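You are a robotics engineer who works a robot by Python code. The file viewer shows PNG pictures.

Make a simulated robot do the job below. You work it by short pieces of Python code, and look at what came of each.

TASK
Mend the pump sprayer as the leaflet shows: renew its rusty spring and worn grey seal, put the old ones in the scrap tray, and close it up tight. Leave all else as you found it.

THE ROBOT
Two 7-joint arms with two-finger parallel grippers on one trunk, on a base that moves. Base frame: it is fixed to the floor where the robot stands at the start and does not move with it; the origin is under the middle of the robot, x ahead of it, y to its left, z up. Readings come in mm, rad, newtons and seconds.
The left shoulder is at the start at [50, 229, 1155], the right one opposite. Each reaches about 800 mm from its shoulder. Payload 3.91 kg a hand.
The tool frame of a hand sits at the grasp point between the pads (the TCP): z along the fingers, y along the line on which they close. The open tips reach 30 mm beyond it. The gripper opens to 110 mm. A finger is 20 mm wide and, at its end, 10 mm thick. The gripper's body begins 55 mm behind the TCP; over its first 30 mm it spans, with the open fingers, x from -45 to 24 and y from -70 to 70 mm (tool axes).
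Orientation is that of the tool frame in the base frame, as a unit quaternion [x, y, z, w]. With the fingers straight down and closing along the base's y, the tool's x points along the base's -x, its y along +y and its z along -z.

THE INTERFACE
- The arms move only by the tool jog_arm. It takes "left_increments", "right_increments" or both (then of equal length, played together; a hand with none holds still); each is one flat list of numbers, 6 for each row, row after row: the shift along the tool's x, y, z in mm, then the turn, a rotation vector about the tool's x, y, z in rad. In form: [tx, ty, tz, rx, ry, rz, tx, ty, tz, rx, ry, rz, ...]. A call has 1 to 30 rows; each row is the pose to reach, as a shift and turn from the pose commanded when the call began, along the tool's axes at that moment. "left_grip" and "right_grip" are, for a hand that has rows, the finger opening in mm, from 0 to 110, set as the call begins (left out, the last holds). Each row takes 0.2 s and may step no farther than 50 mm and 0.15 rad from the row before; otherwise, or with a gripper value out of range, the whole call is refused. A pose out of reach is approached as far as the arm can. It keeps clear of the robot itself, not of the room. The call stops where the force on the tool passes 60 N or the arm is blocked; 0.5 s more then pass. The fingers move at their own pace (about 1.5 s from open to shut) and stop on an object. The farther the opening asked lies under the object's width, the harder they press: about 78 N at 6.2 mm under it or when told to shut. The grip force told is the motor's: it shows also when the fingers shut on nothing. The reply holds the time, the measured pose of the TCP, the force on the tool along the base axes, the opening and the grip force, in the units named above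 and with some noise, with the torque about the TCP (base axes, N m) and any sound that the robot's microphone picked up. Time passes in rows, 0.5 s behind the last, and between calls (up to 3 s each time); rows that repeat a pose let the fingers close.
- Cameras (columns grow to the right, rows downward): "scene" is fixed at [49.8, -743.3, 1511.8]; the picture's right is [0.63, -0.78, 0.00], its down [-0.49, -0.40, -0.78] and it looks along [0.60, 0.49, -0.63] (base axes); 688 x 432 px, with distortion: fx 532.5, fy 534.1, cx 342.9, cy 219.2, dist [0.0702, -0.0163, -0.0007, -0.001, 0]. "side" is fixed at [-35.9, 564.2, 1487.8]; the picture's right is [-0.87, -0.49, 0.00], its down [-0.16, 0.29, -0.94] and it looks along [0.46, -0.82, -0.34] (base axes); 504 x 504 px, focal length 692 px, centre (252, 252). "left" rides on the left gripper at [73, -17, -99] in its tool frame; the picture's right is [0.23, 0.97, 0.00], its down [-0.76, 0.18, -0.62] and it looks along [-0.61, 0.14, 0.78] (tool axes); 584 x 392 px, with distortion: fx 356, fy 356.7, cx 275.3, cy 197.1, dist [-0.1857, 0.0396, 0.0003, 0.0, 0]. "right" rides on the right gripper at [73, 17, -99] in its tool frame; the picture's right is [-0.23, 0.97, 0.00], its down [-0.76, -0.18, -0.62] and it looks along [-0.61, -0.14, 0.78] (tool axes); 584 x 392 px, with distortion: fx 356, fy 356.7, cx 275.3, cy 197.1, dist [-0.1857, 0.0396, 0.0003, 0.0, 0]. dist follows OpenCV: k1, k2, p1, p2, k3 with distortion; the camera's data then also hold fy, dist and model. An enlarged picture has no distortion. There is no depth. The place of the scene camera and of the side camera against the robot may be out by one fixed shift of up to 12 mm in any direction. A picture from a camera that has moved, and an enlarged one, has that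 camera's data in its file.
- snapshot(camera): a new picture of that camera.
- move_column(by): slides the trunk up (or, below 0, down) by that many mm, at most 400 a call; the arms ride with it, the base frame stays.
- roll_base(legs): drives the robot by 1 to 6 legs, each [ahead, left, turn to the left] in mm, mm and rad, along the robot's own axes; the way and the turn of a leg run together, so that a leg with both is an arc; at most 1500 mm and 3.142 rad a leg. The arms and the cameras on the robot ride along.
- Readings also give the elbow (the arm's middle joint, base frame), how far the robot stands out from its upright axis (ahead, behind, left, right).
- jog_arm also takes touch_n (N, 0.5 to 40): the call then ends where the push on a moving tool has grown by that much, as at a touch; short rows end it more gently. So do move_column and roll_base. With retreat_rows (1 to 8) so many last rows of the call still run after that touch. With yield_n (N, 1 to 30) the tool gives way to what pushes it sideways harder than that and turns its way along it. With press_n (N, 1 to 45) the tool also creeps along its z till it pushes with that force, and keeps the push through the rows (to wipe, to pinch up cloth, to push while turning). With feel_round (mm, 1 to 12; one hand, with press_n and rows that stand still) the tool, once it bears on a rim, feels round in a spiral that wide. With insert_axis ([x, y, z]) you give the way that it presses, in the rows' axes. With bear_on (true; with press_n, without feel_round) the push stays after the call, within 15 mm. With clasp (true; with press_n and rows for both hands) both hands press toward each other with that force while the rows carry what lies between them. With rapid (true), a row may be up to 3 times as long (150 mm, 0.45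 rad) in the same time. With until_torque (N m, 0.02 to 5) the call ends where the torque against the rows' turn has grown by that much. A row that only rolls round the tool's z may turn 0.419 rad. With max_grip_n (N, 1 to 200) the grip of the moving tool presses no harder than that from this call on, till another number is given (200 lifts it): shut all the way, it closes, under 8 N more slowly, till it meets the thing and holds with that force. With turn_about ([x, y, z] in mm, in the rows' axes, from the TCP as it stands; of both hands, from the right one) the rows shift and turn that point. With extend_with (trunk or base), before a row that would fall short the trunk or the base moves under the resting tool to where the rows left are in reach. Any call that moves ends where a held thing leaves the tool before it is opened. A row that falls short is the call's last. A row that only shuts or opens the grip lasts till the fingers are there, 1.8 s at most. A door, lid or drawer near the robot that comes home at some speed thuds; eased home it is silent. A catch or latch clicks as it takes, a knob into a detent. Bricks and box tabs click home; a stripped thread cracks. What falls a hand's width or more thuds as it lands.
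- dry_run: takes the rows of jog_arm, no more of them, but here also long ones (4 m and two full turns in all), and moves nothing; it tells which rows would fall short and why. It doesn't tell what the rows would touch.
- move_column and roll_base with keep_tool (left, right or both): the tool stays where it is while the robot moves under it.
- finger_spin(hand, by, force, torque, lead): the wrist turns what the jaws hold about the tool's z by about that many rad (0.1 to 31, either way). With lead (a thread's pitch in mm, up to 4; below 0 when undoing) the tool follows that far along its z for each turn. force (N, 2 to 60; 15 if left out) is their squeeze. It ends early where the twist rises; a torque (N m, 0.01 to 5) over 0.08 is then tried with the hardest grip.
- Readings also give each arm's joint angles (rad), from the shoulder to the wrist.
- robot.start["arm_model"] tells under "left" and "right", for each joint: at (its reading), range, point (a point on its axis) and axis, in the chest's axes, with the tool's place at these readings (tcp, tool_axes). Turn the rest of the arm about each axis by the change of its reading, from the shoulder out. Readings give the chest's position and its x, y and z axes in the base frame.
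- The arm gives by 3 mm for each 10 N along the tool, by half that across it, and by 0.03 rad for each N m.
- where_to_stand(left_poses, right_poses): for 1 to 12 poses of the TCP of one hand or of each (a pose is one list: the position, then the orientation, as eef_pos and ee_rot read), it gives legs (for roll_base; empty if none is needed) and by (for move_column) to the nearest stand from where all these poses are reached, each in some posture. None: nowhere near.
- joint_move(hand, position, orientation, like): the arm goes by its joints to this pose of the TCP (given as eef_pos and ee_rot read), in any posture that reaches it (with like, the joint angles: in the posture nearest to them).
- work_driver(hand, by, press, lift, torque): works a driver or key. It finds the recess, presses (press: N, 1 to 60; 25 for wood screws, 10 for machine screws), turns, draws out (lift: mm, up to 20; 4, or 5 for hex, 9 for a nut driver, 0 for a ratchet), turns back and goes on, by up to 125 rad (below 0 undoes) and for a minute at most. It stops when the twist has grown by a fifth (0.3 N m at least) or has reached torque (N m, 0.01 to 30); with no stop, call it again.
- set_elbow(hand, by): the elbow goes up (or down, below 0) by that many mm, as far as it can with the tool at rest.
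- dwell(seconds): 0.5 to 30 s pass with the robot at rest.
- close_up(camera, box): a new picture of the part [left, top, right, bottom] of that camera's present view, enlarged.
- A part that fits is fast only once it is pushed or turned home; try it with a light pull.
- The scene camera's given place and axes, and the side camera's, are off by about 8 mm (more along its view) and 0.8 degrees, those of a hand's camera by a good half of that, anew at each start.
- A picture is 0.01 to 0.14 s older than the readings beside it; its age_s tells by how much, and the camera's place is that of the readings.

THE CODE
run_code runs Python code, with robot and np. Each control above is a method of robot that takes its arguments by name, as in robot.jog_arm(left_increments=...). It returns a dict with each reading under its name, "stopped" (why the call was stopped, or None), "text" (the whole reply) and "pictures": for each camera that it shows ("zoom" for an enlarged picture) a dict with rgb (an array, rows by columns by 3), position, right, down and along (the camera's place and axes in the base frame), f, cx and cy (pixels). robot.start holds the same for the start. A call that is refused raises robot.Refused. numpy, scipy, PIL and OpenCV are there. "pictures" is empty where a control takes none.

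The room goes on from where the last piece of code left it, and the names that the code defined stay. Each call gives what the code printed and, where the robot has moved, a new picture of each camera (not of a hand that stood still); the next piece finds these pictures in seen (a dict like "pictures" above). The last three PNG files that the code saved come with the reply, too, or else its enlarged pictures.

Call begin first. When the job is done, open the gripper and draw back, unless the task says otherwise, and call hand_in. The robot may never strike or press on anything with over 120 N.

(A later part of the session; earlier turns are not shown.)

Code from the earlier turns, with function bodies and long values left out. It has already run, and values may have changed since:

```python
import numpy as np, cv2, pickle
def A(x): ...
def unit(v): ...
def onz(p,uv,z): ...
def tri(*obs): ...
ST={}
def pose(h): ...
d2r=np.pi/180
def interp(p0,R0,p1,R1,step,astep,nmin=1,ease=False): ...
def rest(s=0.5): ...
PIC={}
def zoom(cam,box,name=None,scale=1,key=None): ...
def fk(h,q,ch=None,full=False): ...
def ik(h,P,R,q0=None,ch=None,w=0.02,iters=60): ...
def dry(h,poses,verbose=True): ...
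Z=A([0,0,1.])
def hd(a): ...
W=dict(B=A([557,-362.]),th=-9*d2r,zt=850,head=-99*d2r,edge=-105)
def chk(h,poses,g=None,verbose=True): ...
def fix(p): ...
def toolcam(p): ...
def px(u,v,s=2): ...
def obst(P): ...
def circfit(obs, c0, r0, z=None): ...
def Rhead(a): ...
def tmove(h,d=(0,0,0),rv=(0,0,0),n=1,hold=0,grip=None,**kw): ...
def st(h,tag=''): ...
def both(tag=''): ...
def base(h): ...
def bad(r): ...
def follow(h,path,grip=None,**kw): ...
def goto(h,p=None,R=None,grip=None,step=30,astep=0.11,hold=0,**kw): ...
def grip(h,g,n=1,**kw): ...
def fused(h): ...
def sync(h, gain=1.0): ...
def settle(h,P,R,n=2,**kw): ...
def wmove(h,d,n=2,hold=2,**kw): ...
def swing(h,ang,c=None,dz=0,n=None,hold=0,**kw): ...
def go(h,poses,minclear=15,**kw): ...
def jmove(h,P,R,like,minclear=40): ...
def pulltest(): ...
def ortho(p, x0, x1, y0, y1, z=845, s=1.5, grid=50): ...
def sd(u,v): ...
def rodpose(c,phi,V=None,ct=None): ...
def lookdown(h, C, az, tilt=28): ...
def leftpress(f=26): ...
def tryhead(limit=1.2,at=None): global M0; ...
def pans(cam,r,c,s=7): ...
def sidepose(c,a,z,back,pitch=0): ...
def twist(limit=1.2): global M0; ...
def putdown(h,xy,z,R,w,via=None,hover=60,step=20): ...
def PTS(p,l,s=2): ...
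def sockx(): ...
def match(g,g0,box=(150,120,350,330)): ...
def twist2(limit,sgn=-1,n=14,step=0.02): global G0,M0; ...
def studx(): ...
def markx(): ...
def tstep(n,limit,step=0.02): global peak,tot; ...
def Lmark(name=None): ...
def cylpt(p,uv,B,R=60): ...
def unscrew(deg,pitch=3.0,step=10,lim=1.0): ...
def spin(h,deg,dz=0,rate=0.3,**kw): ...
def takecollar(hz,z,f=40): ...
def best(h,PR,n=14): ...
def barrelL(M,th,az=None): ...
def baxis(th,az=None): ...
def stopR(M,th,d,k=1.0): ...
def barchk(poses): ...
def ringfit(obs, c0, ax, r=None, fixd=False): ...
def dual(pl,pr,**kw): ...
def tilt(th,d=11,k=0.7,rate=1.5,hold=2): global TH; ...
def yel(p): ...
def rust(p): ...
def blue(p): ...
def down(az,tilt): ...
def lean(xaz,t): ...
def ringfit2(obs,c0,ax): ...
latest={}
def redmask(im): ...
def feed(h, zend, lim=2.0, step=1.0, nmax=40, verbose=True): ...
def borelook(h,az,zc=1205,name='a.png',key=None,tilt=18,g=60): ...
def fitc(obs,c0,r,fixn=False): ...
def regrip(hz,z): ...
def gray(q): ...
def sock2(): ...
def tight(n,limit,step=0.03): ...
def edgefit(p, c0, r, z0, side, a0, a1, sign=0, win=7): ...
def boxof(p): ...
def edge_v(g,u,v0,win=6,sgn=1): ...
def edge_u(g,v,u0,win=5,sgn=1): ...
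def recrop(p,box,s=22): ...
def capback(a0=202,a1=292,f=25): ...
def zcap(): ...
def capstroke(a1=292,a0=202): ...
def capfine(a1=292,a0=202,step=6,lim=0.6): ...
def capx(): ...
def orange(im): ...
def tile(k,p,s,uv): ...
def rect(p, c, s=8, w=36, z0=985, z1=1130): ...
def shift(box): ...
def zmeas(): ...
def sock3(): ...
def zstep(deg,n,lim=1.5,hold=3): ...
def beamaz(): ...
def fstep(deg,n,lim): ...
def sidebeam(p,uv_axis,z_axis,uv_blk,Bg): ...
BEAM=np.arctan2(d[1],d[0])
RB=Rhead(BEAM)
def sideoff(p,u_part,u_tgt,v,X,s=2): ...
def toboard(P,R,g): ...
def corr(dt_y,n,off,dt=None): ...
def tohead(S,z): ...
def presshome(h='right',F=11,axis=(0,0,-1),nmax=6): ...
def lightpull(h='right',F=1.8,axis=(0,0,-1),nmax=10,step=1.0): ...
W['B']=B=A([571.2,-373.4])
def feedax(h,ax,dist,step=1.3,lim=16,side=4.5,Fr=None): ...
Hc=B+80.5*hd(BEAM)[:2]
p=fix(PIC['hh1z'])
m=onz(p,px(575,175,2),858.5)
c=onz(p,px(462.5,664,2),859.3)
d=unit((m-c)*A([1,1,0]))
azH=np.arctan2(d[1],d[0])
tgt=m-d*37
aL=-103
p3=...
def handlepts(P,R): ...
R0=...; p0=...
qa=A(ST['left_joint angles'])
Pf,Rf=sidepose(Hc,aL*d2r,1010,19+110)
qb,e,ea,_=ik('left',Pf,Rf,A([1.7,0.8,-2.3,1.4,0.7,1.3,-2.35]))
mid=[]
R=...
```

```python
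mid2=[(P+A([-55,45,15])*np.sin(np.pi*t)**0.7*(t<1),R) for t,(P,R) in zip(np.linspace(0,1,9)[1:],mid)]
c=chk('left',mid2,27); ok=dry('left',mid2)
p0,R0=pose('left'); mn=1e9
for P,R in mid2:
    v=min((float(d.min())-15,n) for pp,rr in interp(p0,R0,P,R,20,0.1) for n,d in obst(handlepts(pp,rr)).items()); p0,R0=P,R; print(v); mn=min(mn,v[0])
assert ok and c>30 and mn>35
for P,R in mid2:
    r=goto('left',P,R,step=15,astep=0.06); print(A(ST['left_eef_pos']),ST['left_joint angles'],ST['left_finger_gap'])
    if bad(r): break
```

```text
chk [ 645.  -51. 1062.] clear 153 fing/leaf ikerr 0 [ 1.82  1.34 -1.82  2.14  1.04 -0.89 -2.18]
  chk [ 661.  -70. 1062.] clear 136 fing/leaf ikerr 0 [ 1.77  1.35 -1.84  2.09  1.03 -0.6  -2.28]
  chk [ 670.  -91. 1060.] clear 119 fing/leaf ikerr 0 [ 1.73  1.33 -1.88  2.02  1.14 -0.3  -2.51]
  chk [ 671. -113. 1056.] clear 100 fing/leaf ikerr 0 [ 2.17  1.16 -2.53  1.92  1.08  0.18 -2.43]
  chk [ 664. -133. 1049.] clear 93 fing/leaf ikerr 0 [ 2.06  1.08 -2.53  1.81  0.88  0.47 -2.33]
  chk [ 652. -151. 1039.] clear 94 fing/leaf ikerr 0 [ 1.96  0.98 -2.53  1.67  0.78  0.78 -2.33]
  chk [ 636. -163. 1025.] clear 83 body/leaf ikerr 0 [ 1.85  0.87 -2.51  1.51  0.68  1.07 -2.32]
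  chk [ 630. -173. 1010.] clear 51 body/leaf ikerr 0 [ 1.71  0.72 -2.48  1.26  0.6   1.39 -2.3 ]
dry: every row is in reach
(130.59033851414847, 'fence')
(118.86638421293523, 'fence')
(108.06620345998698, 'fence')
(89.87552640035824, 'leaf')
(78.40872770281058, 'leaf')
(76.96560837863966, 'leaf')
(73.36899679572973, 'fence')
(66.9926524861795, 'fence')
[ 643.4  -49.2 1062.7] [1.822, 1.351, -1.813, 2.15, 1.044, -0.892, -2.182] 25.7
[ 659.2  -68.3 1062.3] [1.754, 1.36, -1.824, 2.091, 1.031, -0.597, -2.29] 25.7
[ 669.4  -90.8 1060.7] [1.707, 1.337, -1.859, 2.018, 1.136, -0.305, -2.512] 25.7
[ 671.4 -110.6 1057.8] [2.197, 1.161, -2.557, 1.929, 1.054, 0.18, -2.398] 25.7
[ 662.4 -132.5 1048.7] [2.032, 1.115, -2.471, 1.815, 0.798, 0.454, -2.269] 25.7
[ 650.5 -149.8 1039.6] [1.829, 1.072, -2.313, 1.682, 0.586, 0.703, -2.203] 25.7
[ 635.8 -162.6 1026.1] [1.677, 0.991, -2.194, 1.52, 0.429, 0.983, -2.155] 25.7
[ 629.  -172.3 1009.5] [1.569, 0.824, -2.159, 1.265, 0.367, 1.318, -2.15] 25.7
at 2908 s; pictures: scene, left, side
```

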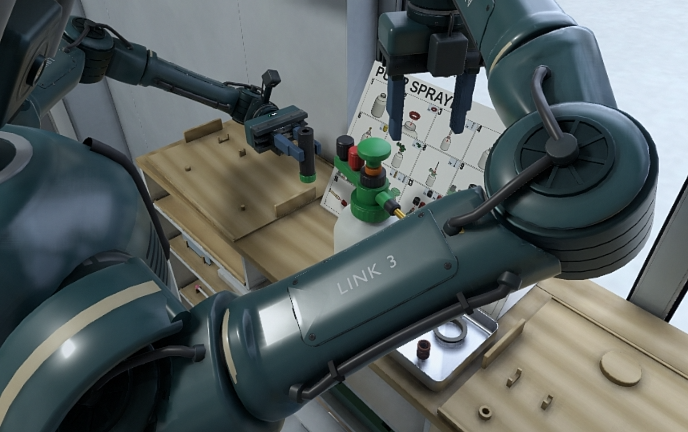

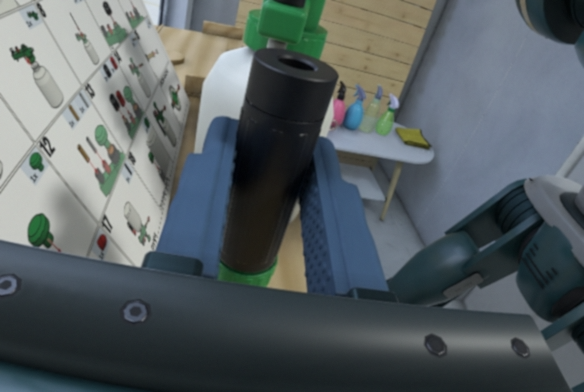

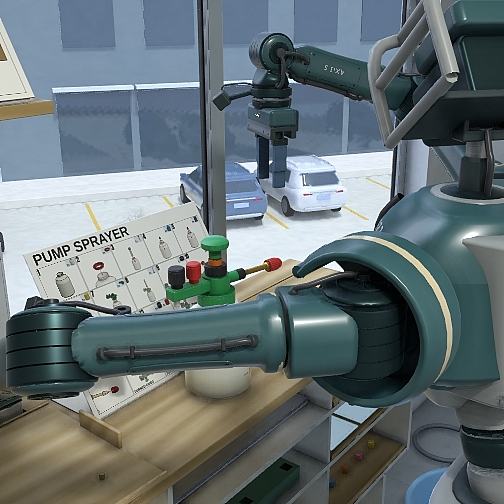

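```python
P=A([*B,1172]); go('right',[(A([*B,1200]),RB),(P,RB)],minclear=8,grip=64)
settle('right',P,RB); st('right')
z=zoom('right',(170,0,400,170),'z.png',2,'kn1')
```

```text
r p [ 571.3 -373.  1171. ] az 68.6 F [ 0.4 -0.2  1. ] T [ 0.   -0.01 -0.02] gap 63.5 gf 0.1 q7 -0.232
at 2913 s; pictures: scene, right, left, side, z.png
```

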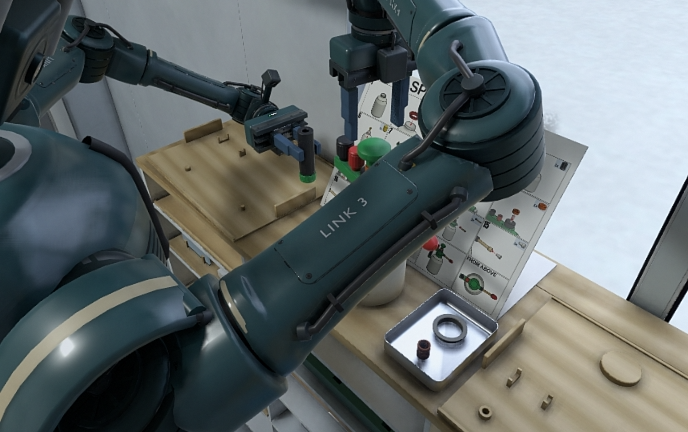

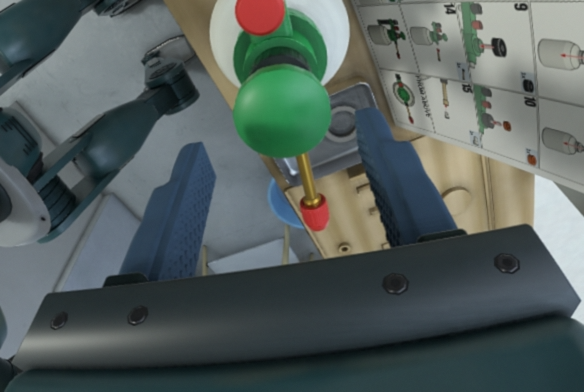

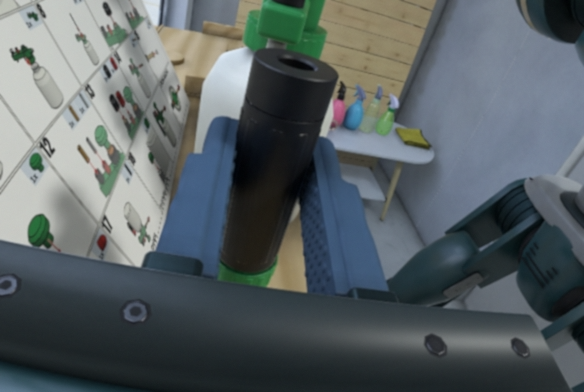

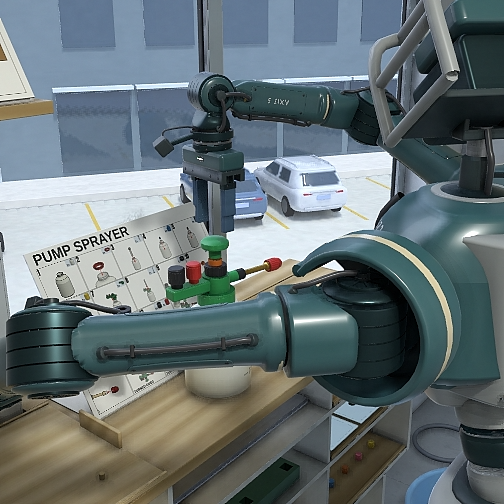

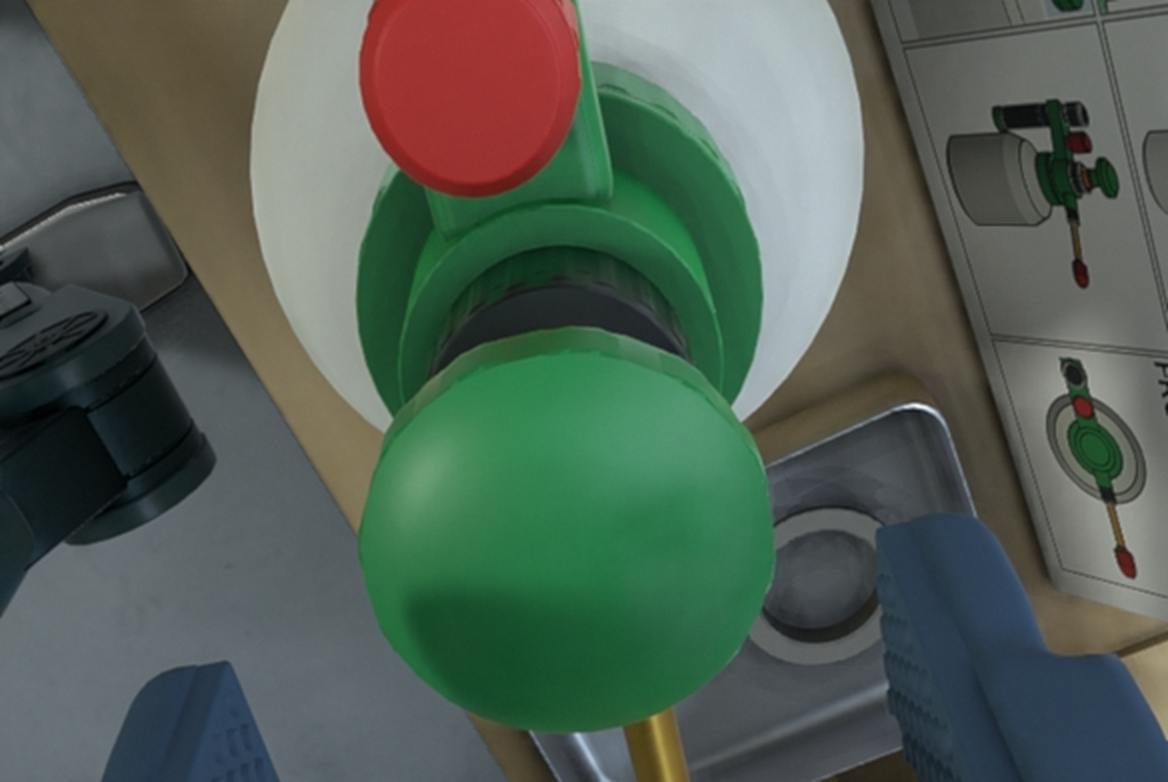

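```python
p=fix(PIC['kn1'])
x,e=circfit([(p,px(u,v,2)) for u,v in[(399,365),(412,295),(447,243),(500,211),(560,201),(625,213),(680,250),(712,305),(723,365)]],A([*B,1056]),24,1056); print(x,e)
W['B']=B=x[:2].copy()
P,R=base('right')
goto('right',A([*B,1150]),RB,step=10,hold=1)
r=goto('right',A([*B,1074]),RB,step=5,touch_n=2.5); rest(); st('right')
z=zoom('right',(150,30,420,250),'z.png',2,'kn2')
```

```text
[ 571.11 -373.82   23.91] [-0.18  0.06  0.28  0.03 -0.23 -0.08  0.11 -0.09  0.1 ]
 r p [ 571.2 -375.1 1071.7] az 68.6 F [-1.4  0.6 -0.2] T [0.01 0.05 0.02] gap 63.5 gf 0.0 q7 -0.169
at 2918 s; pictures: scene, right, side, z.png
```

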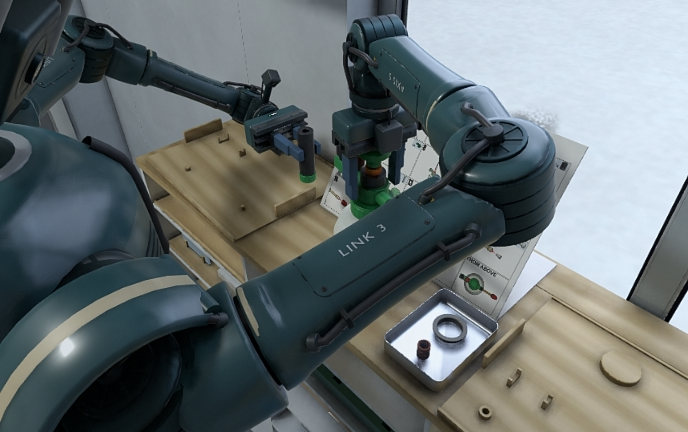

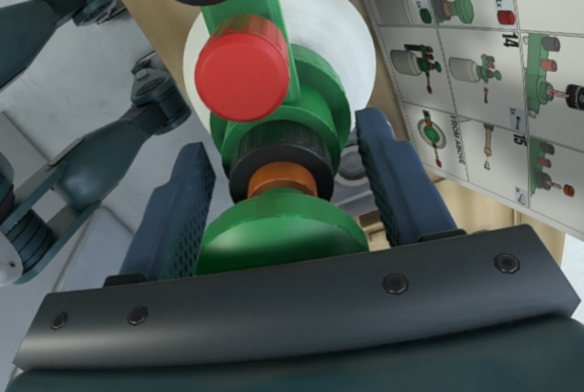

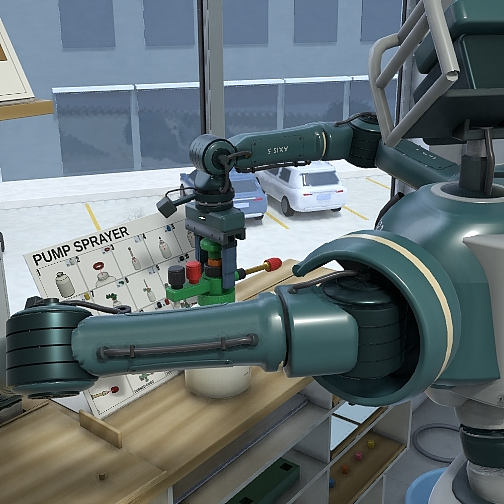

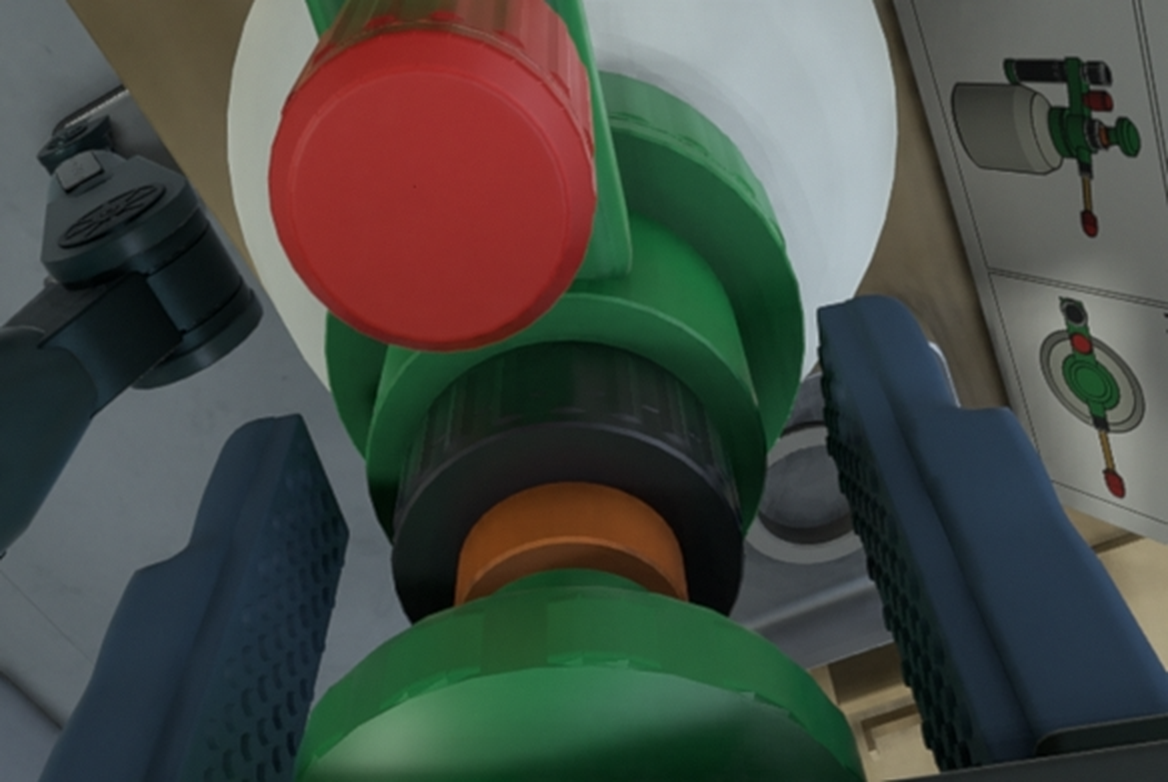

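```python
p=toolcam(PIC['kn2'])
x,e=circfit([(p,px(u,v,2)) for u,v in[(366,470),(378,405),(415,352),(570,293),(640,305),(700,343),(745,400),(766,470)]],A([0,0,16.5]),24,16.5); print(x,e)
tmove('right',(np.clip(x[0],-1.5,1.5),np.clip(x[1],-2,2),-0.8),n=1,hold=2)
grip('right',40,n=8,max_grip_n=6); st('right'); grip('right',30,n=4,max_grip_n=55); rest(); st('right')
for i in range(6):
    if ST['right_force'][2]>7: break
    wmove('right',(0,0,-1.2),n=1,hold=2); st('right')
Hc=B+80.5*hd(BEAM)[:2]+A([1.0,0]); print(Hc)
W['skip']=('handle',)
sync('left')
p4=[sidepose(Hc,aL*d2r,975,18.5+70),sidepose(Hc,aL*d2r,974,18.5+25)]
chk('left',p4,27); go('left',p4,minclear=10,step=15); settle('left',*p4[-1]); both()
zl=zoom('left',(200,0,380,121),'zl.png',2,'ha1l')
zs=zoom('side',(145,270,205,330),'zs.png',2,'ha1s')
```

```text
[-0.   -0.34 23.81] [-0.07 -0.03  0.01  0.2   0.23 -0.31 -0.41  0.38]
 r p [ 571.1 -373.8 1072.8] az 68.6 F [-0.6  0.6  0.2] T [0.02 0.01 0.02] gap 47.6 gf 9.4 q7 -0.169
 r p [ 571.1 -373.8 1072.8] az 68.6 F [0.7 0.3 0.3] T [ 0.   -0.01 -0.03] gap 47.3 gf 42.7 q7 -0.169
 r p [ 570.9 -374.  1072.9] az 68.6 F [1.4 0.7 1.5] T [-0.04  0.05  0.  ] gap 47.3 gf 42.0 q7 -0.168
 r p [ 570.7 -374.1 1072.8] az 68.6 F [1.6 1.3 4.9] T [ 0.01  0.   -0.02] gap 47.3 gf 42.8 q7 -0.168
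 r p [ 570.7 -374.1 1072.8] az 68.6 F [2.4 1.1 9.7] T [-0.04  0.05  0.03] gap 47.3 gf 42.5 q7 -0.168
[ 601.56 -298.9 ]
  chk [ 621. -213.  975.] clear 26 body/leaf ikerr 0 [ 1.48  0.73 -2.14  1.25  0.4   1.24 -2.23]
  chk [ 611. -257.  974.] clear 25 body/leaf ikerr 0 [ 1.47  0.68 -2.12  1.31  0.42  1.13 -2.25]
 r p [ 570.5 -374.2 1072.7] az 68.6 F [1.  0.3 8.2] T [ 0.02  0.05 -0.02] gap 47.3 gf 42.2 q7 -0.166
      left F [ 0.3 -0.3 -0.2] T [0.   0.   0.01] 25.7 46.4 [ 611.9 -255.2  973.8]
at 2931 s; pictures: scene, right, left, side, zl.png, zs.png
```

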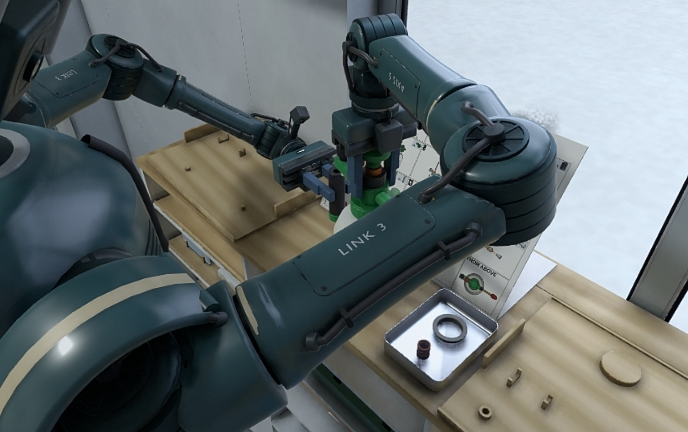

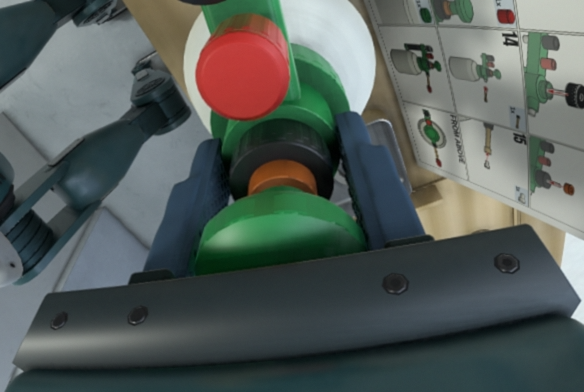

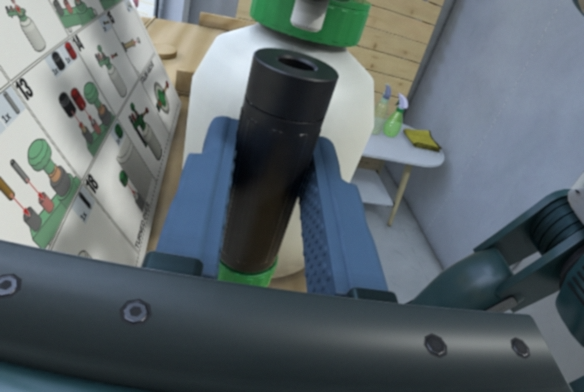

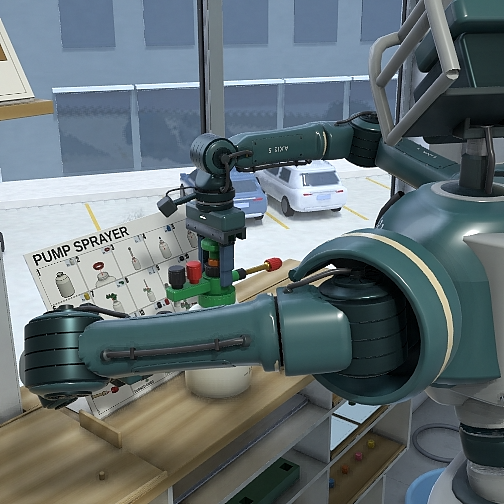

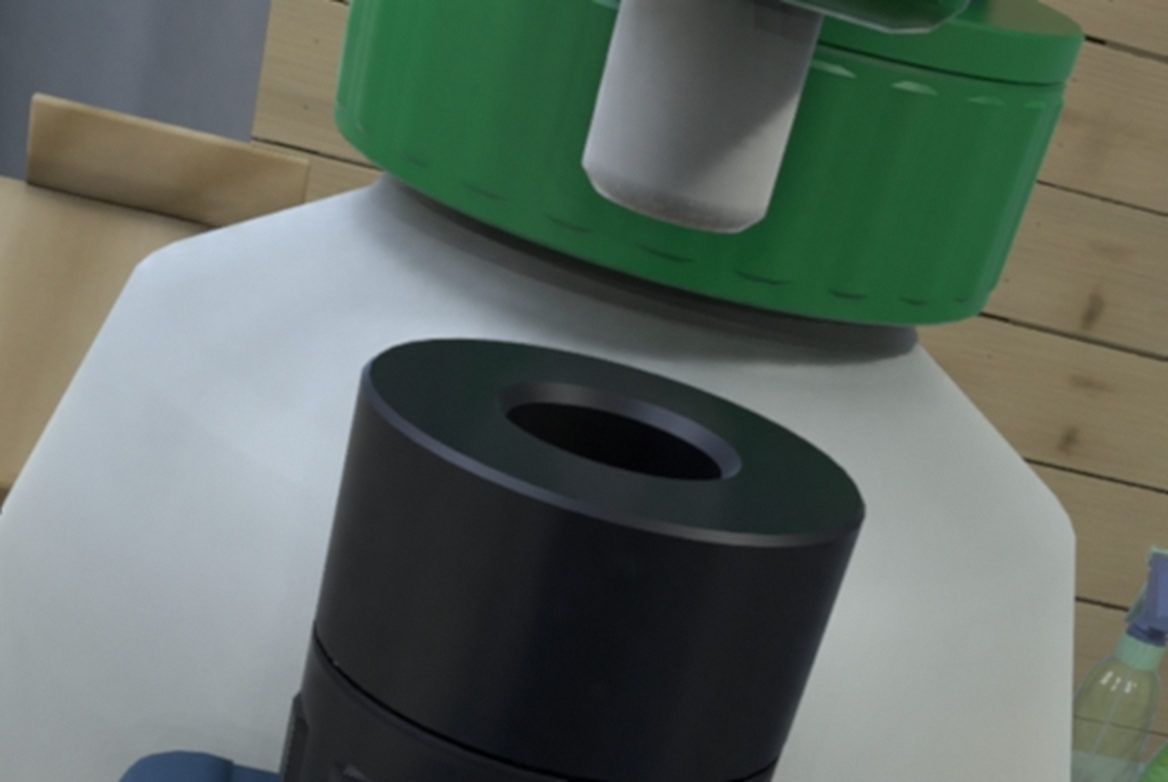

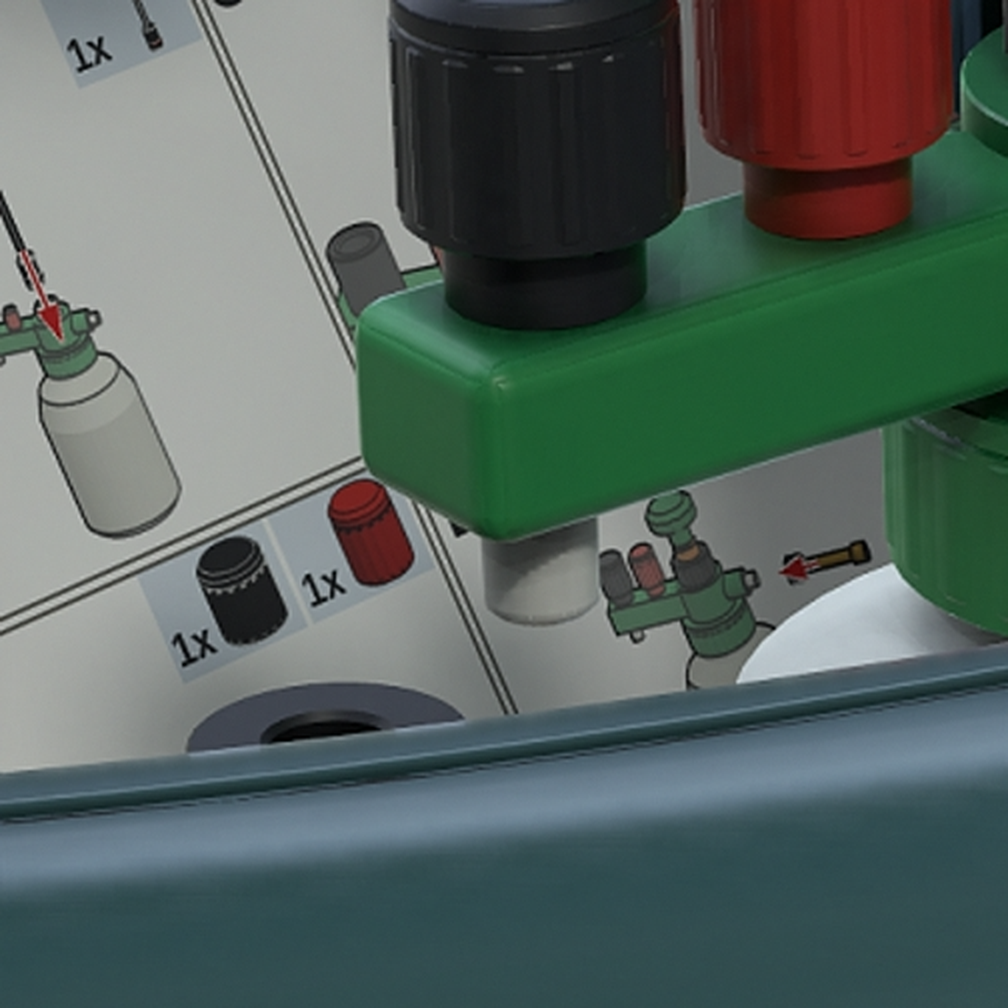

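```python
pl,ps=fix(PIC['ha1l']),fix(PIC['ha1s'])
Xs,e1=tri((pl,px(674,192,2)),(ps,px(542,602,2))); Xm,e2=tri((pl,px(619,432,2)),(ps,px(328,736,2))); print(Xs,e1,Xm,e2,Xs-Xm)
P,R=fused('left'); print('mouth by tool',P+R@A([38.6,0.06,18.5]), R.T@(Xm-P))
d=Xs-Xm; assert d[2]>4.5
wmove('left',(d[0],d[1],min(0,d[2]-5)),n=6,hold=3); both()
zl=zoom('left',(230,0,370,94),'zl.png',2,'ha2l')
zs=zoom('side',(157,288,197,328),'zs.png',2,'ha2s')
zc=zoom('scene',(320,155,380,215),'zc.png',1.5,'ha2c')
```

```text
[ 598.75 -297.18 1020.01] [0.4, 0.4] [ 607.54 -273.09 1012.82] [0.1, 0.1] [ -8.78 -24.09   7.19]
mouth by tool [ 607.77 -273.33 1012.85] [38.57  0.34 18.32]
 r p [ 570.5 -374.2 1072.7] az 68.6 F [1.1 0.5 7.4] T [0.03 0.05 0.03] gap 47.3 gf 42.6 q7 -0.169
      left F [-0.6  0.6 -1.6] T [ 0.01 -0.04  0.  ] 25.7 46.9 [ 603.6 -280.2  972.9]
at 2933 s; pictures: scene, left, side, zl.png, zs.png, zc.png
```

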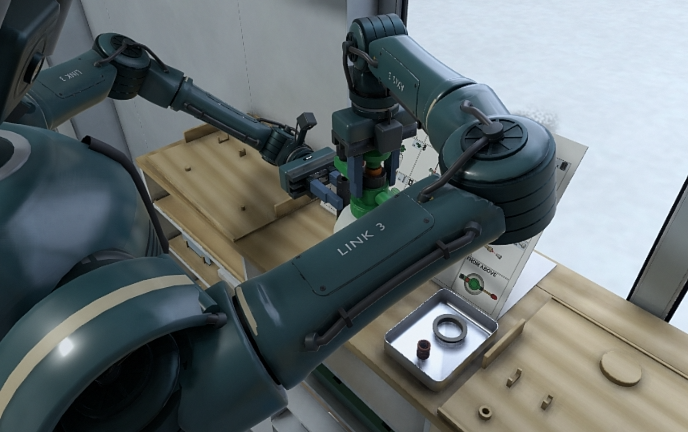

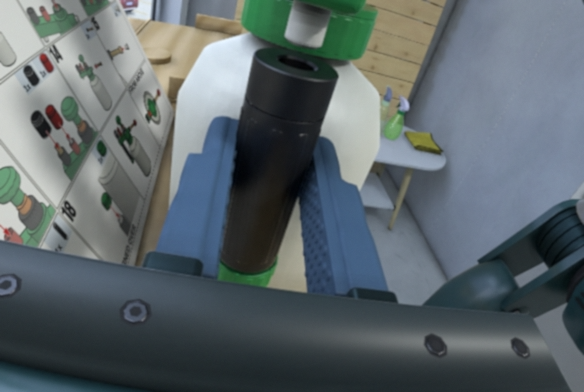

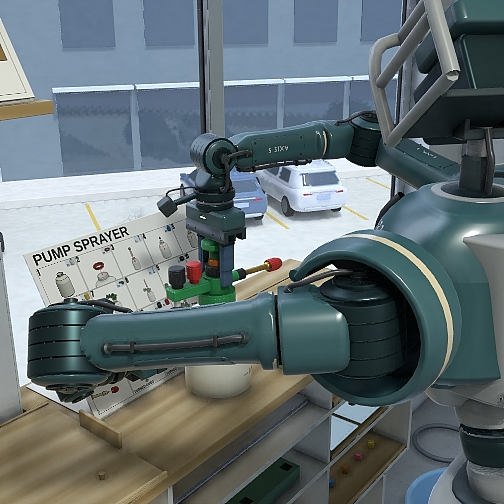

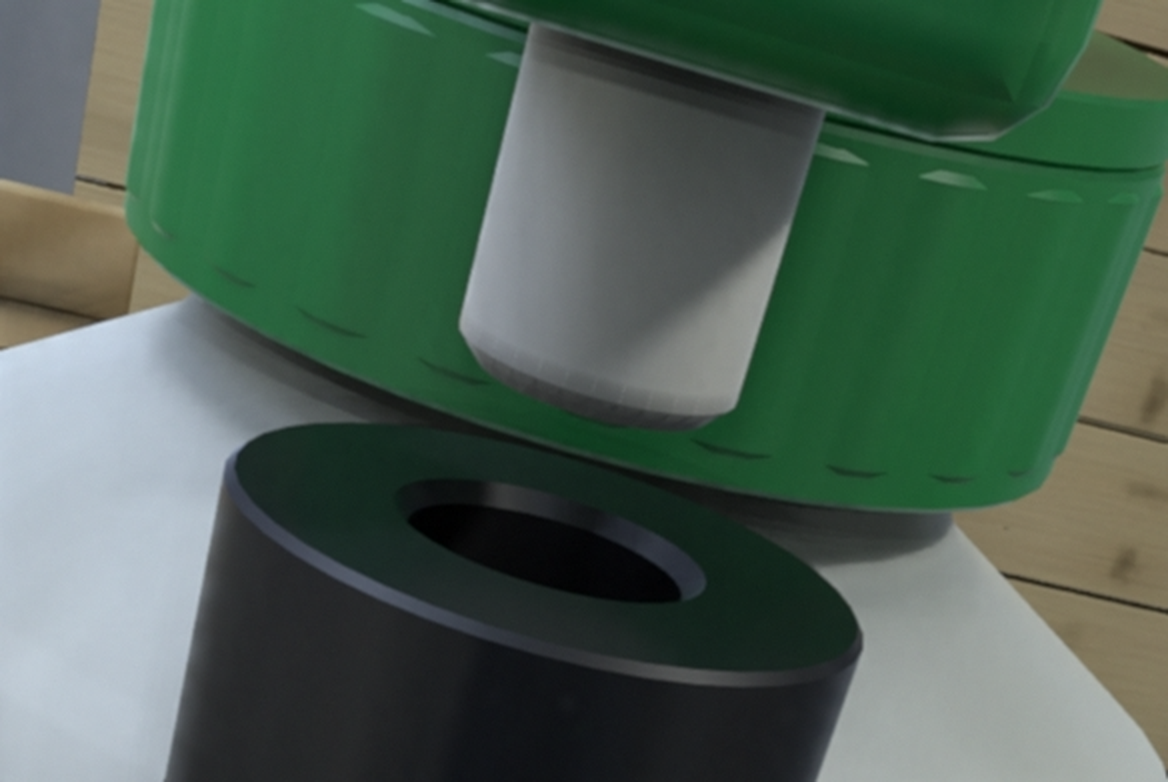

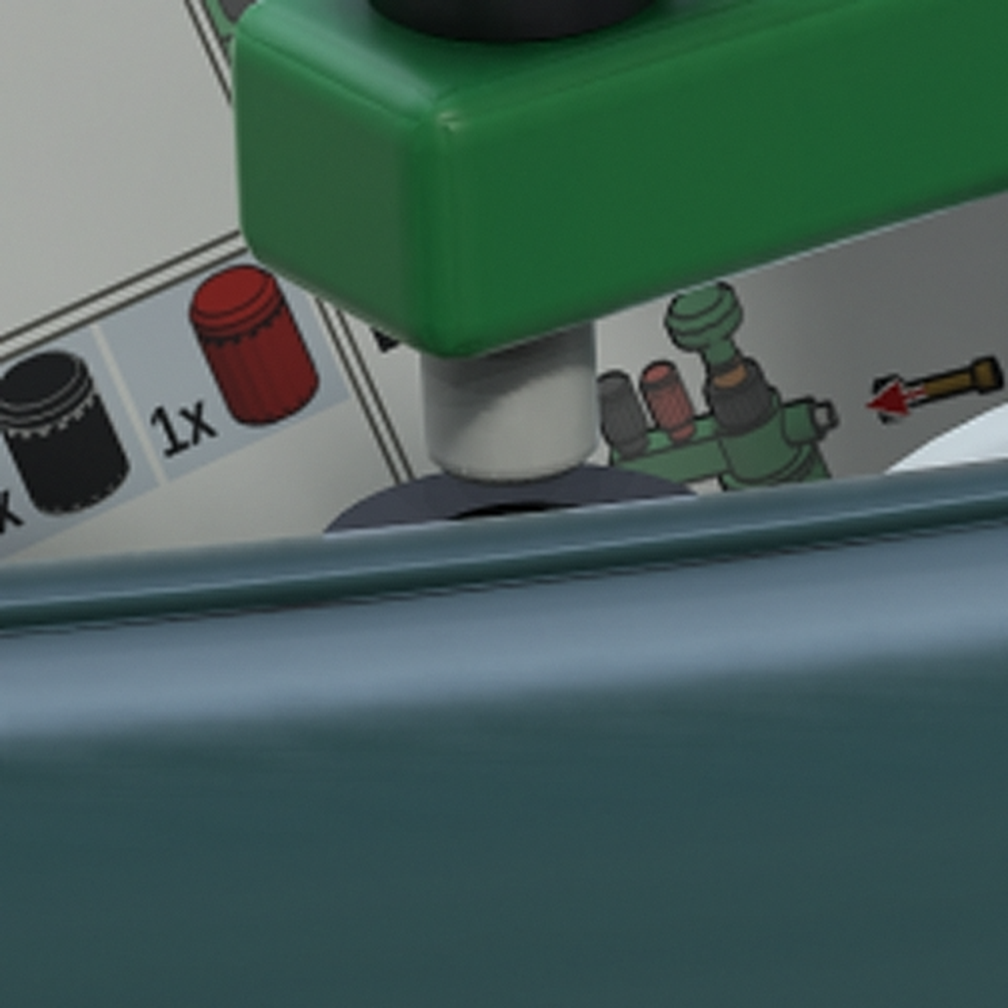

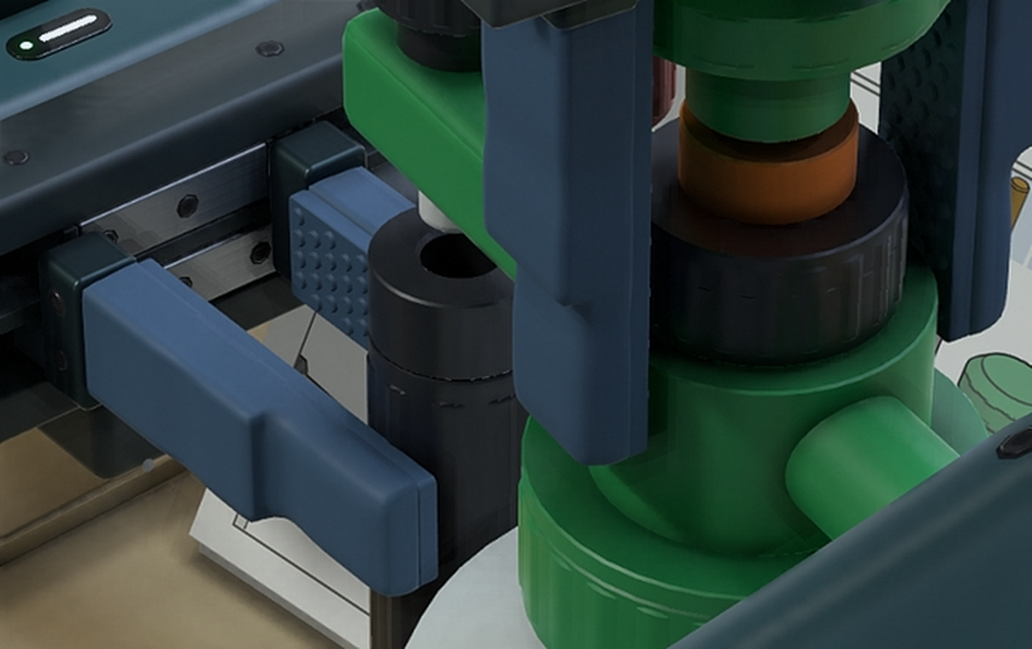

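```python
pl,ps=fix(PIC['ha2l']),fix(PIC['ha2s'])
Xs,e1=tri((pl,px(597,369,2)),(ps,px(513,449,2))); Xm,e2=tri((pl,px(551,541,2)),(ps,px(529,548,2))); print(Xs,e1,Xm,e2,Xs-Xm)
d=Xs-Xm
wmove('left',(np.clip(d[0],-2,2),np.clip(d[1],-2,2),d[2]-3),n=2,hold=3); both()
zl=zoom('left',(230,0,370,94),'zl.png',2,'ha3l')
zs=zoom('side',(157,288,197,328),'zs.png',2,'ha3s')
```

```text
[ 599.09 -297.97 1019.14] [0.1, 0.1] [ 598.72 -298.74 1011.81] [0.0, 0.0] [0.37 0.77 7.32]
 r p [ 570.4 -374.2 1072.7] az 68.6 F [0.7 1.  7.1] T [ 0.04  0.05 -0.03] gap 47.3 gf 42.1 q7 -0.169
      left F [-0.5 -0.4 -0.6] T [0.02 0.03 0.01] 25.7 47.2 [ 602.7 -280.   977.7]
at 2934 s; pictures: scene, left, side, zl.png, zs.png
```

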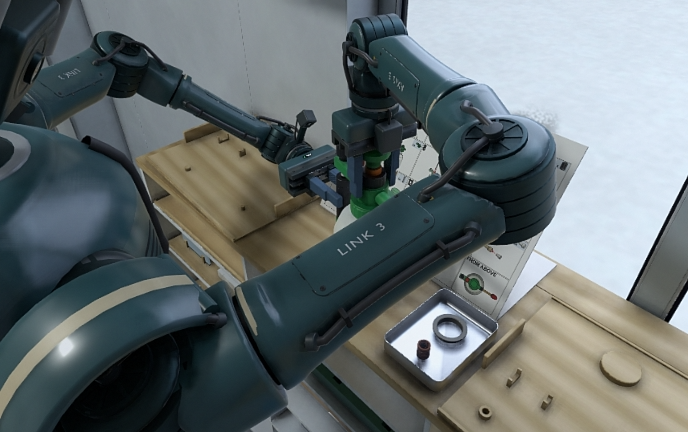

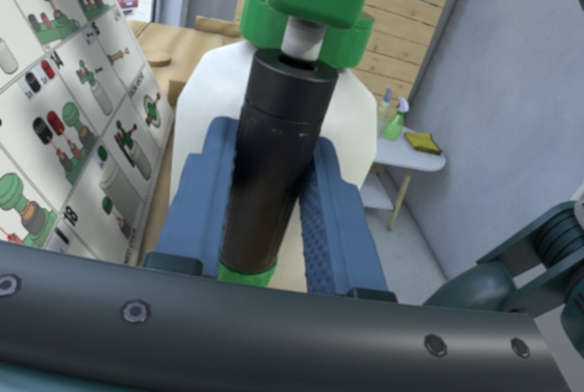

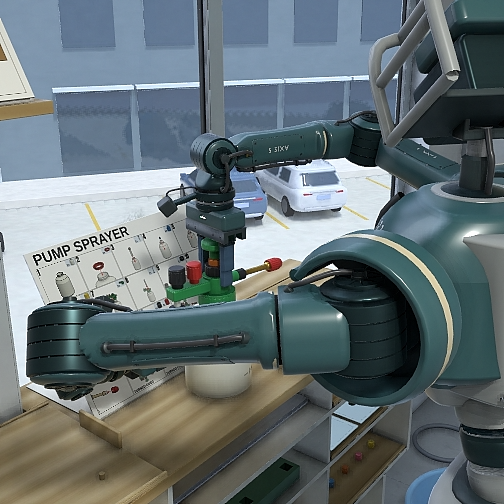

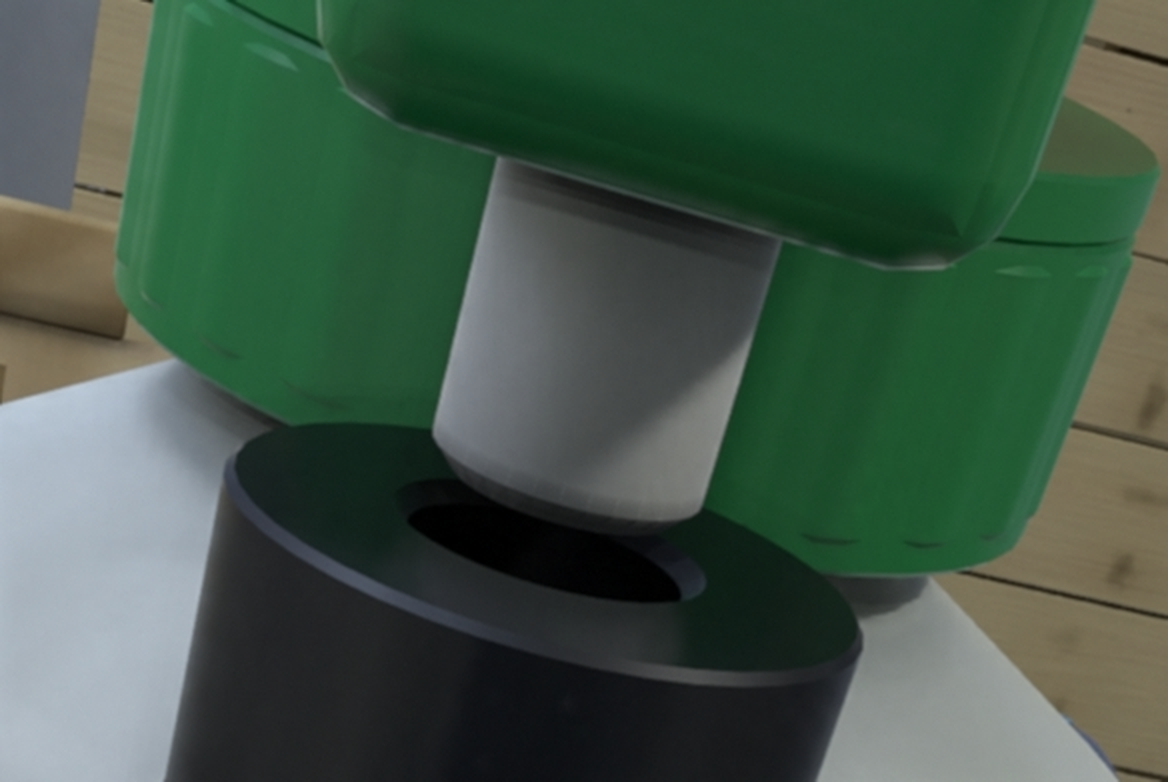

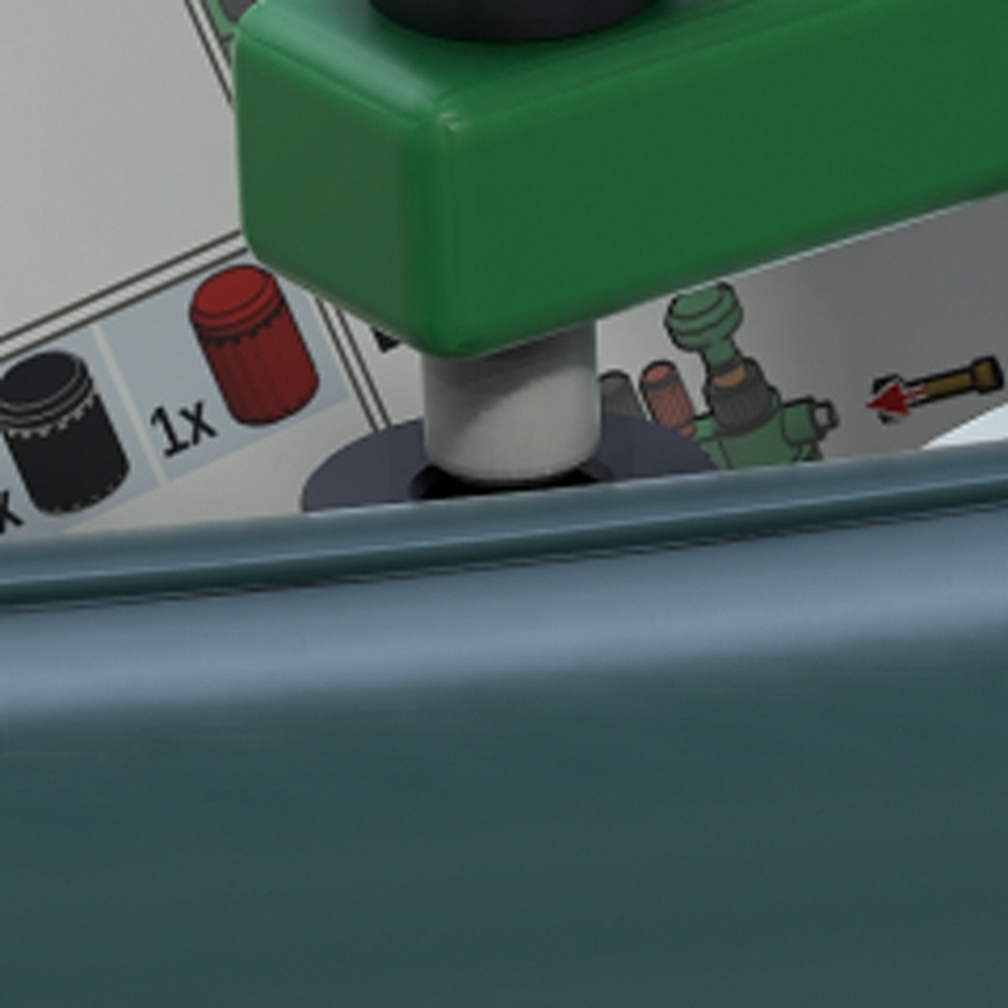

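```python
feedax('left',Z,19,lim=8,side=3.5); both()
zl=zoom('left',(230,0,370,94),'zl.png',2,'ha4l')
zs=zoom('side',(157,288,197,328),'zs.png',2,'ha4s')
```

```text
1.3 [ 601.8 -278.6  980. ] ax 0.6 side [0. 0. 0.] [0.0, 0.01, -0.02]
  2.6 [ 603.2 -280.3  978.7] ax 0.9 side [-0.6 -0.4  0. ] [0.02, 0.03, 0.02]
  3.9 [ 604.2 -279.3  981.1] ax 0.6 side [ 1.5 -0.6  0. ] [0.02, -0.02, -0.03]
  5.2 [ 603.4 -279.   981.6] ax 1.1 side [-1.3 -0.4  0. ] [0.01, 0.03, 0.02]
  6.5 [ 603.3 -279.3  983.1] ax 1.0 side [-0.4  0.3  0. ] [0.02, -0.01, -0.01]
  7.8 [ 602.1 -279.4  984.8] ax 0.6 side [ 0.6 -0.8  0. ] [0.02, 0.02, -0.03]
  9.1 [ 603.6 -279.3  986.7] ax 0.3 side [ 0.8 -0.5  0. ] [0.03, 0.0, 0.03]
  10.4 [ 603.4 -279.6  988.2] ax 0.6 side [ 1.  -1.3  0. ] [0.02, 0.03, 0.03]
  11.7 [ 602.4 -279.8  987.5] ax 0.8 side [-0.3 -2.1  0. ] [0.08, 0.01, 0.0]
  13.0 [ 602.  -279.1  990.6] ax 0.4 side [ 0.7 -0.9  0. ] [0.02, 0.02, 0.0]
  14.3 [ 601.7 -279.7  992.1] ax 0.0 side [ 0.4 -0.5  0. ] [0.03, 0.02, 0.03]
  15.6 [ 601.6 -279.7  992.4] ax 3.8 side [ 0.1 -0.7  0. ] [0.02, -0.02, 0.05]
  ! left ['heard: snap']
  16.9 [ 602.6 -279.3  992.7] ax 6.9 side [ 0.7 -2.3  0. ] [-0.06, -0.02, 0.06]
 r p [ 569.5 -375.  1073.9] az 68.7 F [-0.9 -0.7  8.8] T [0.09 0.06 0.09] gap 47.3 gf 43.3 q7 -0.171
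      left F [ 0.7 -2.3 -6.9] T [-0.06 -0.02  0.06] 25.7 46.6 [ 602.6 -279.3  992.7]
at 2944 s; pictures: scene, left, side, zl.png, zs.png
```

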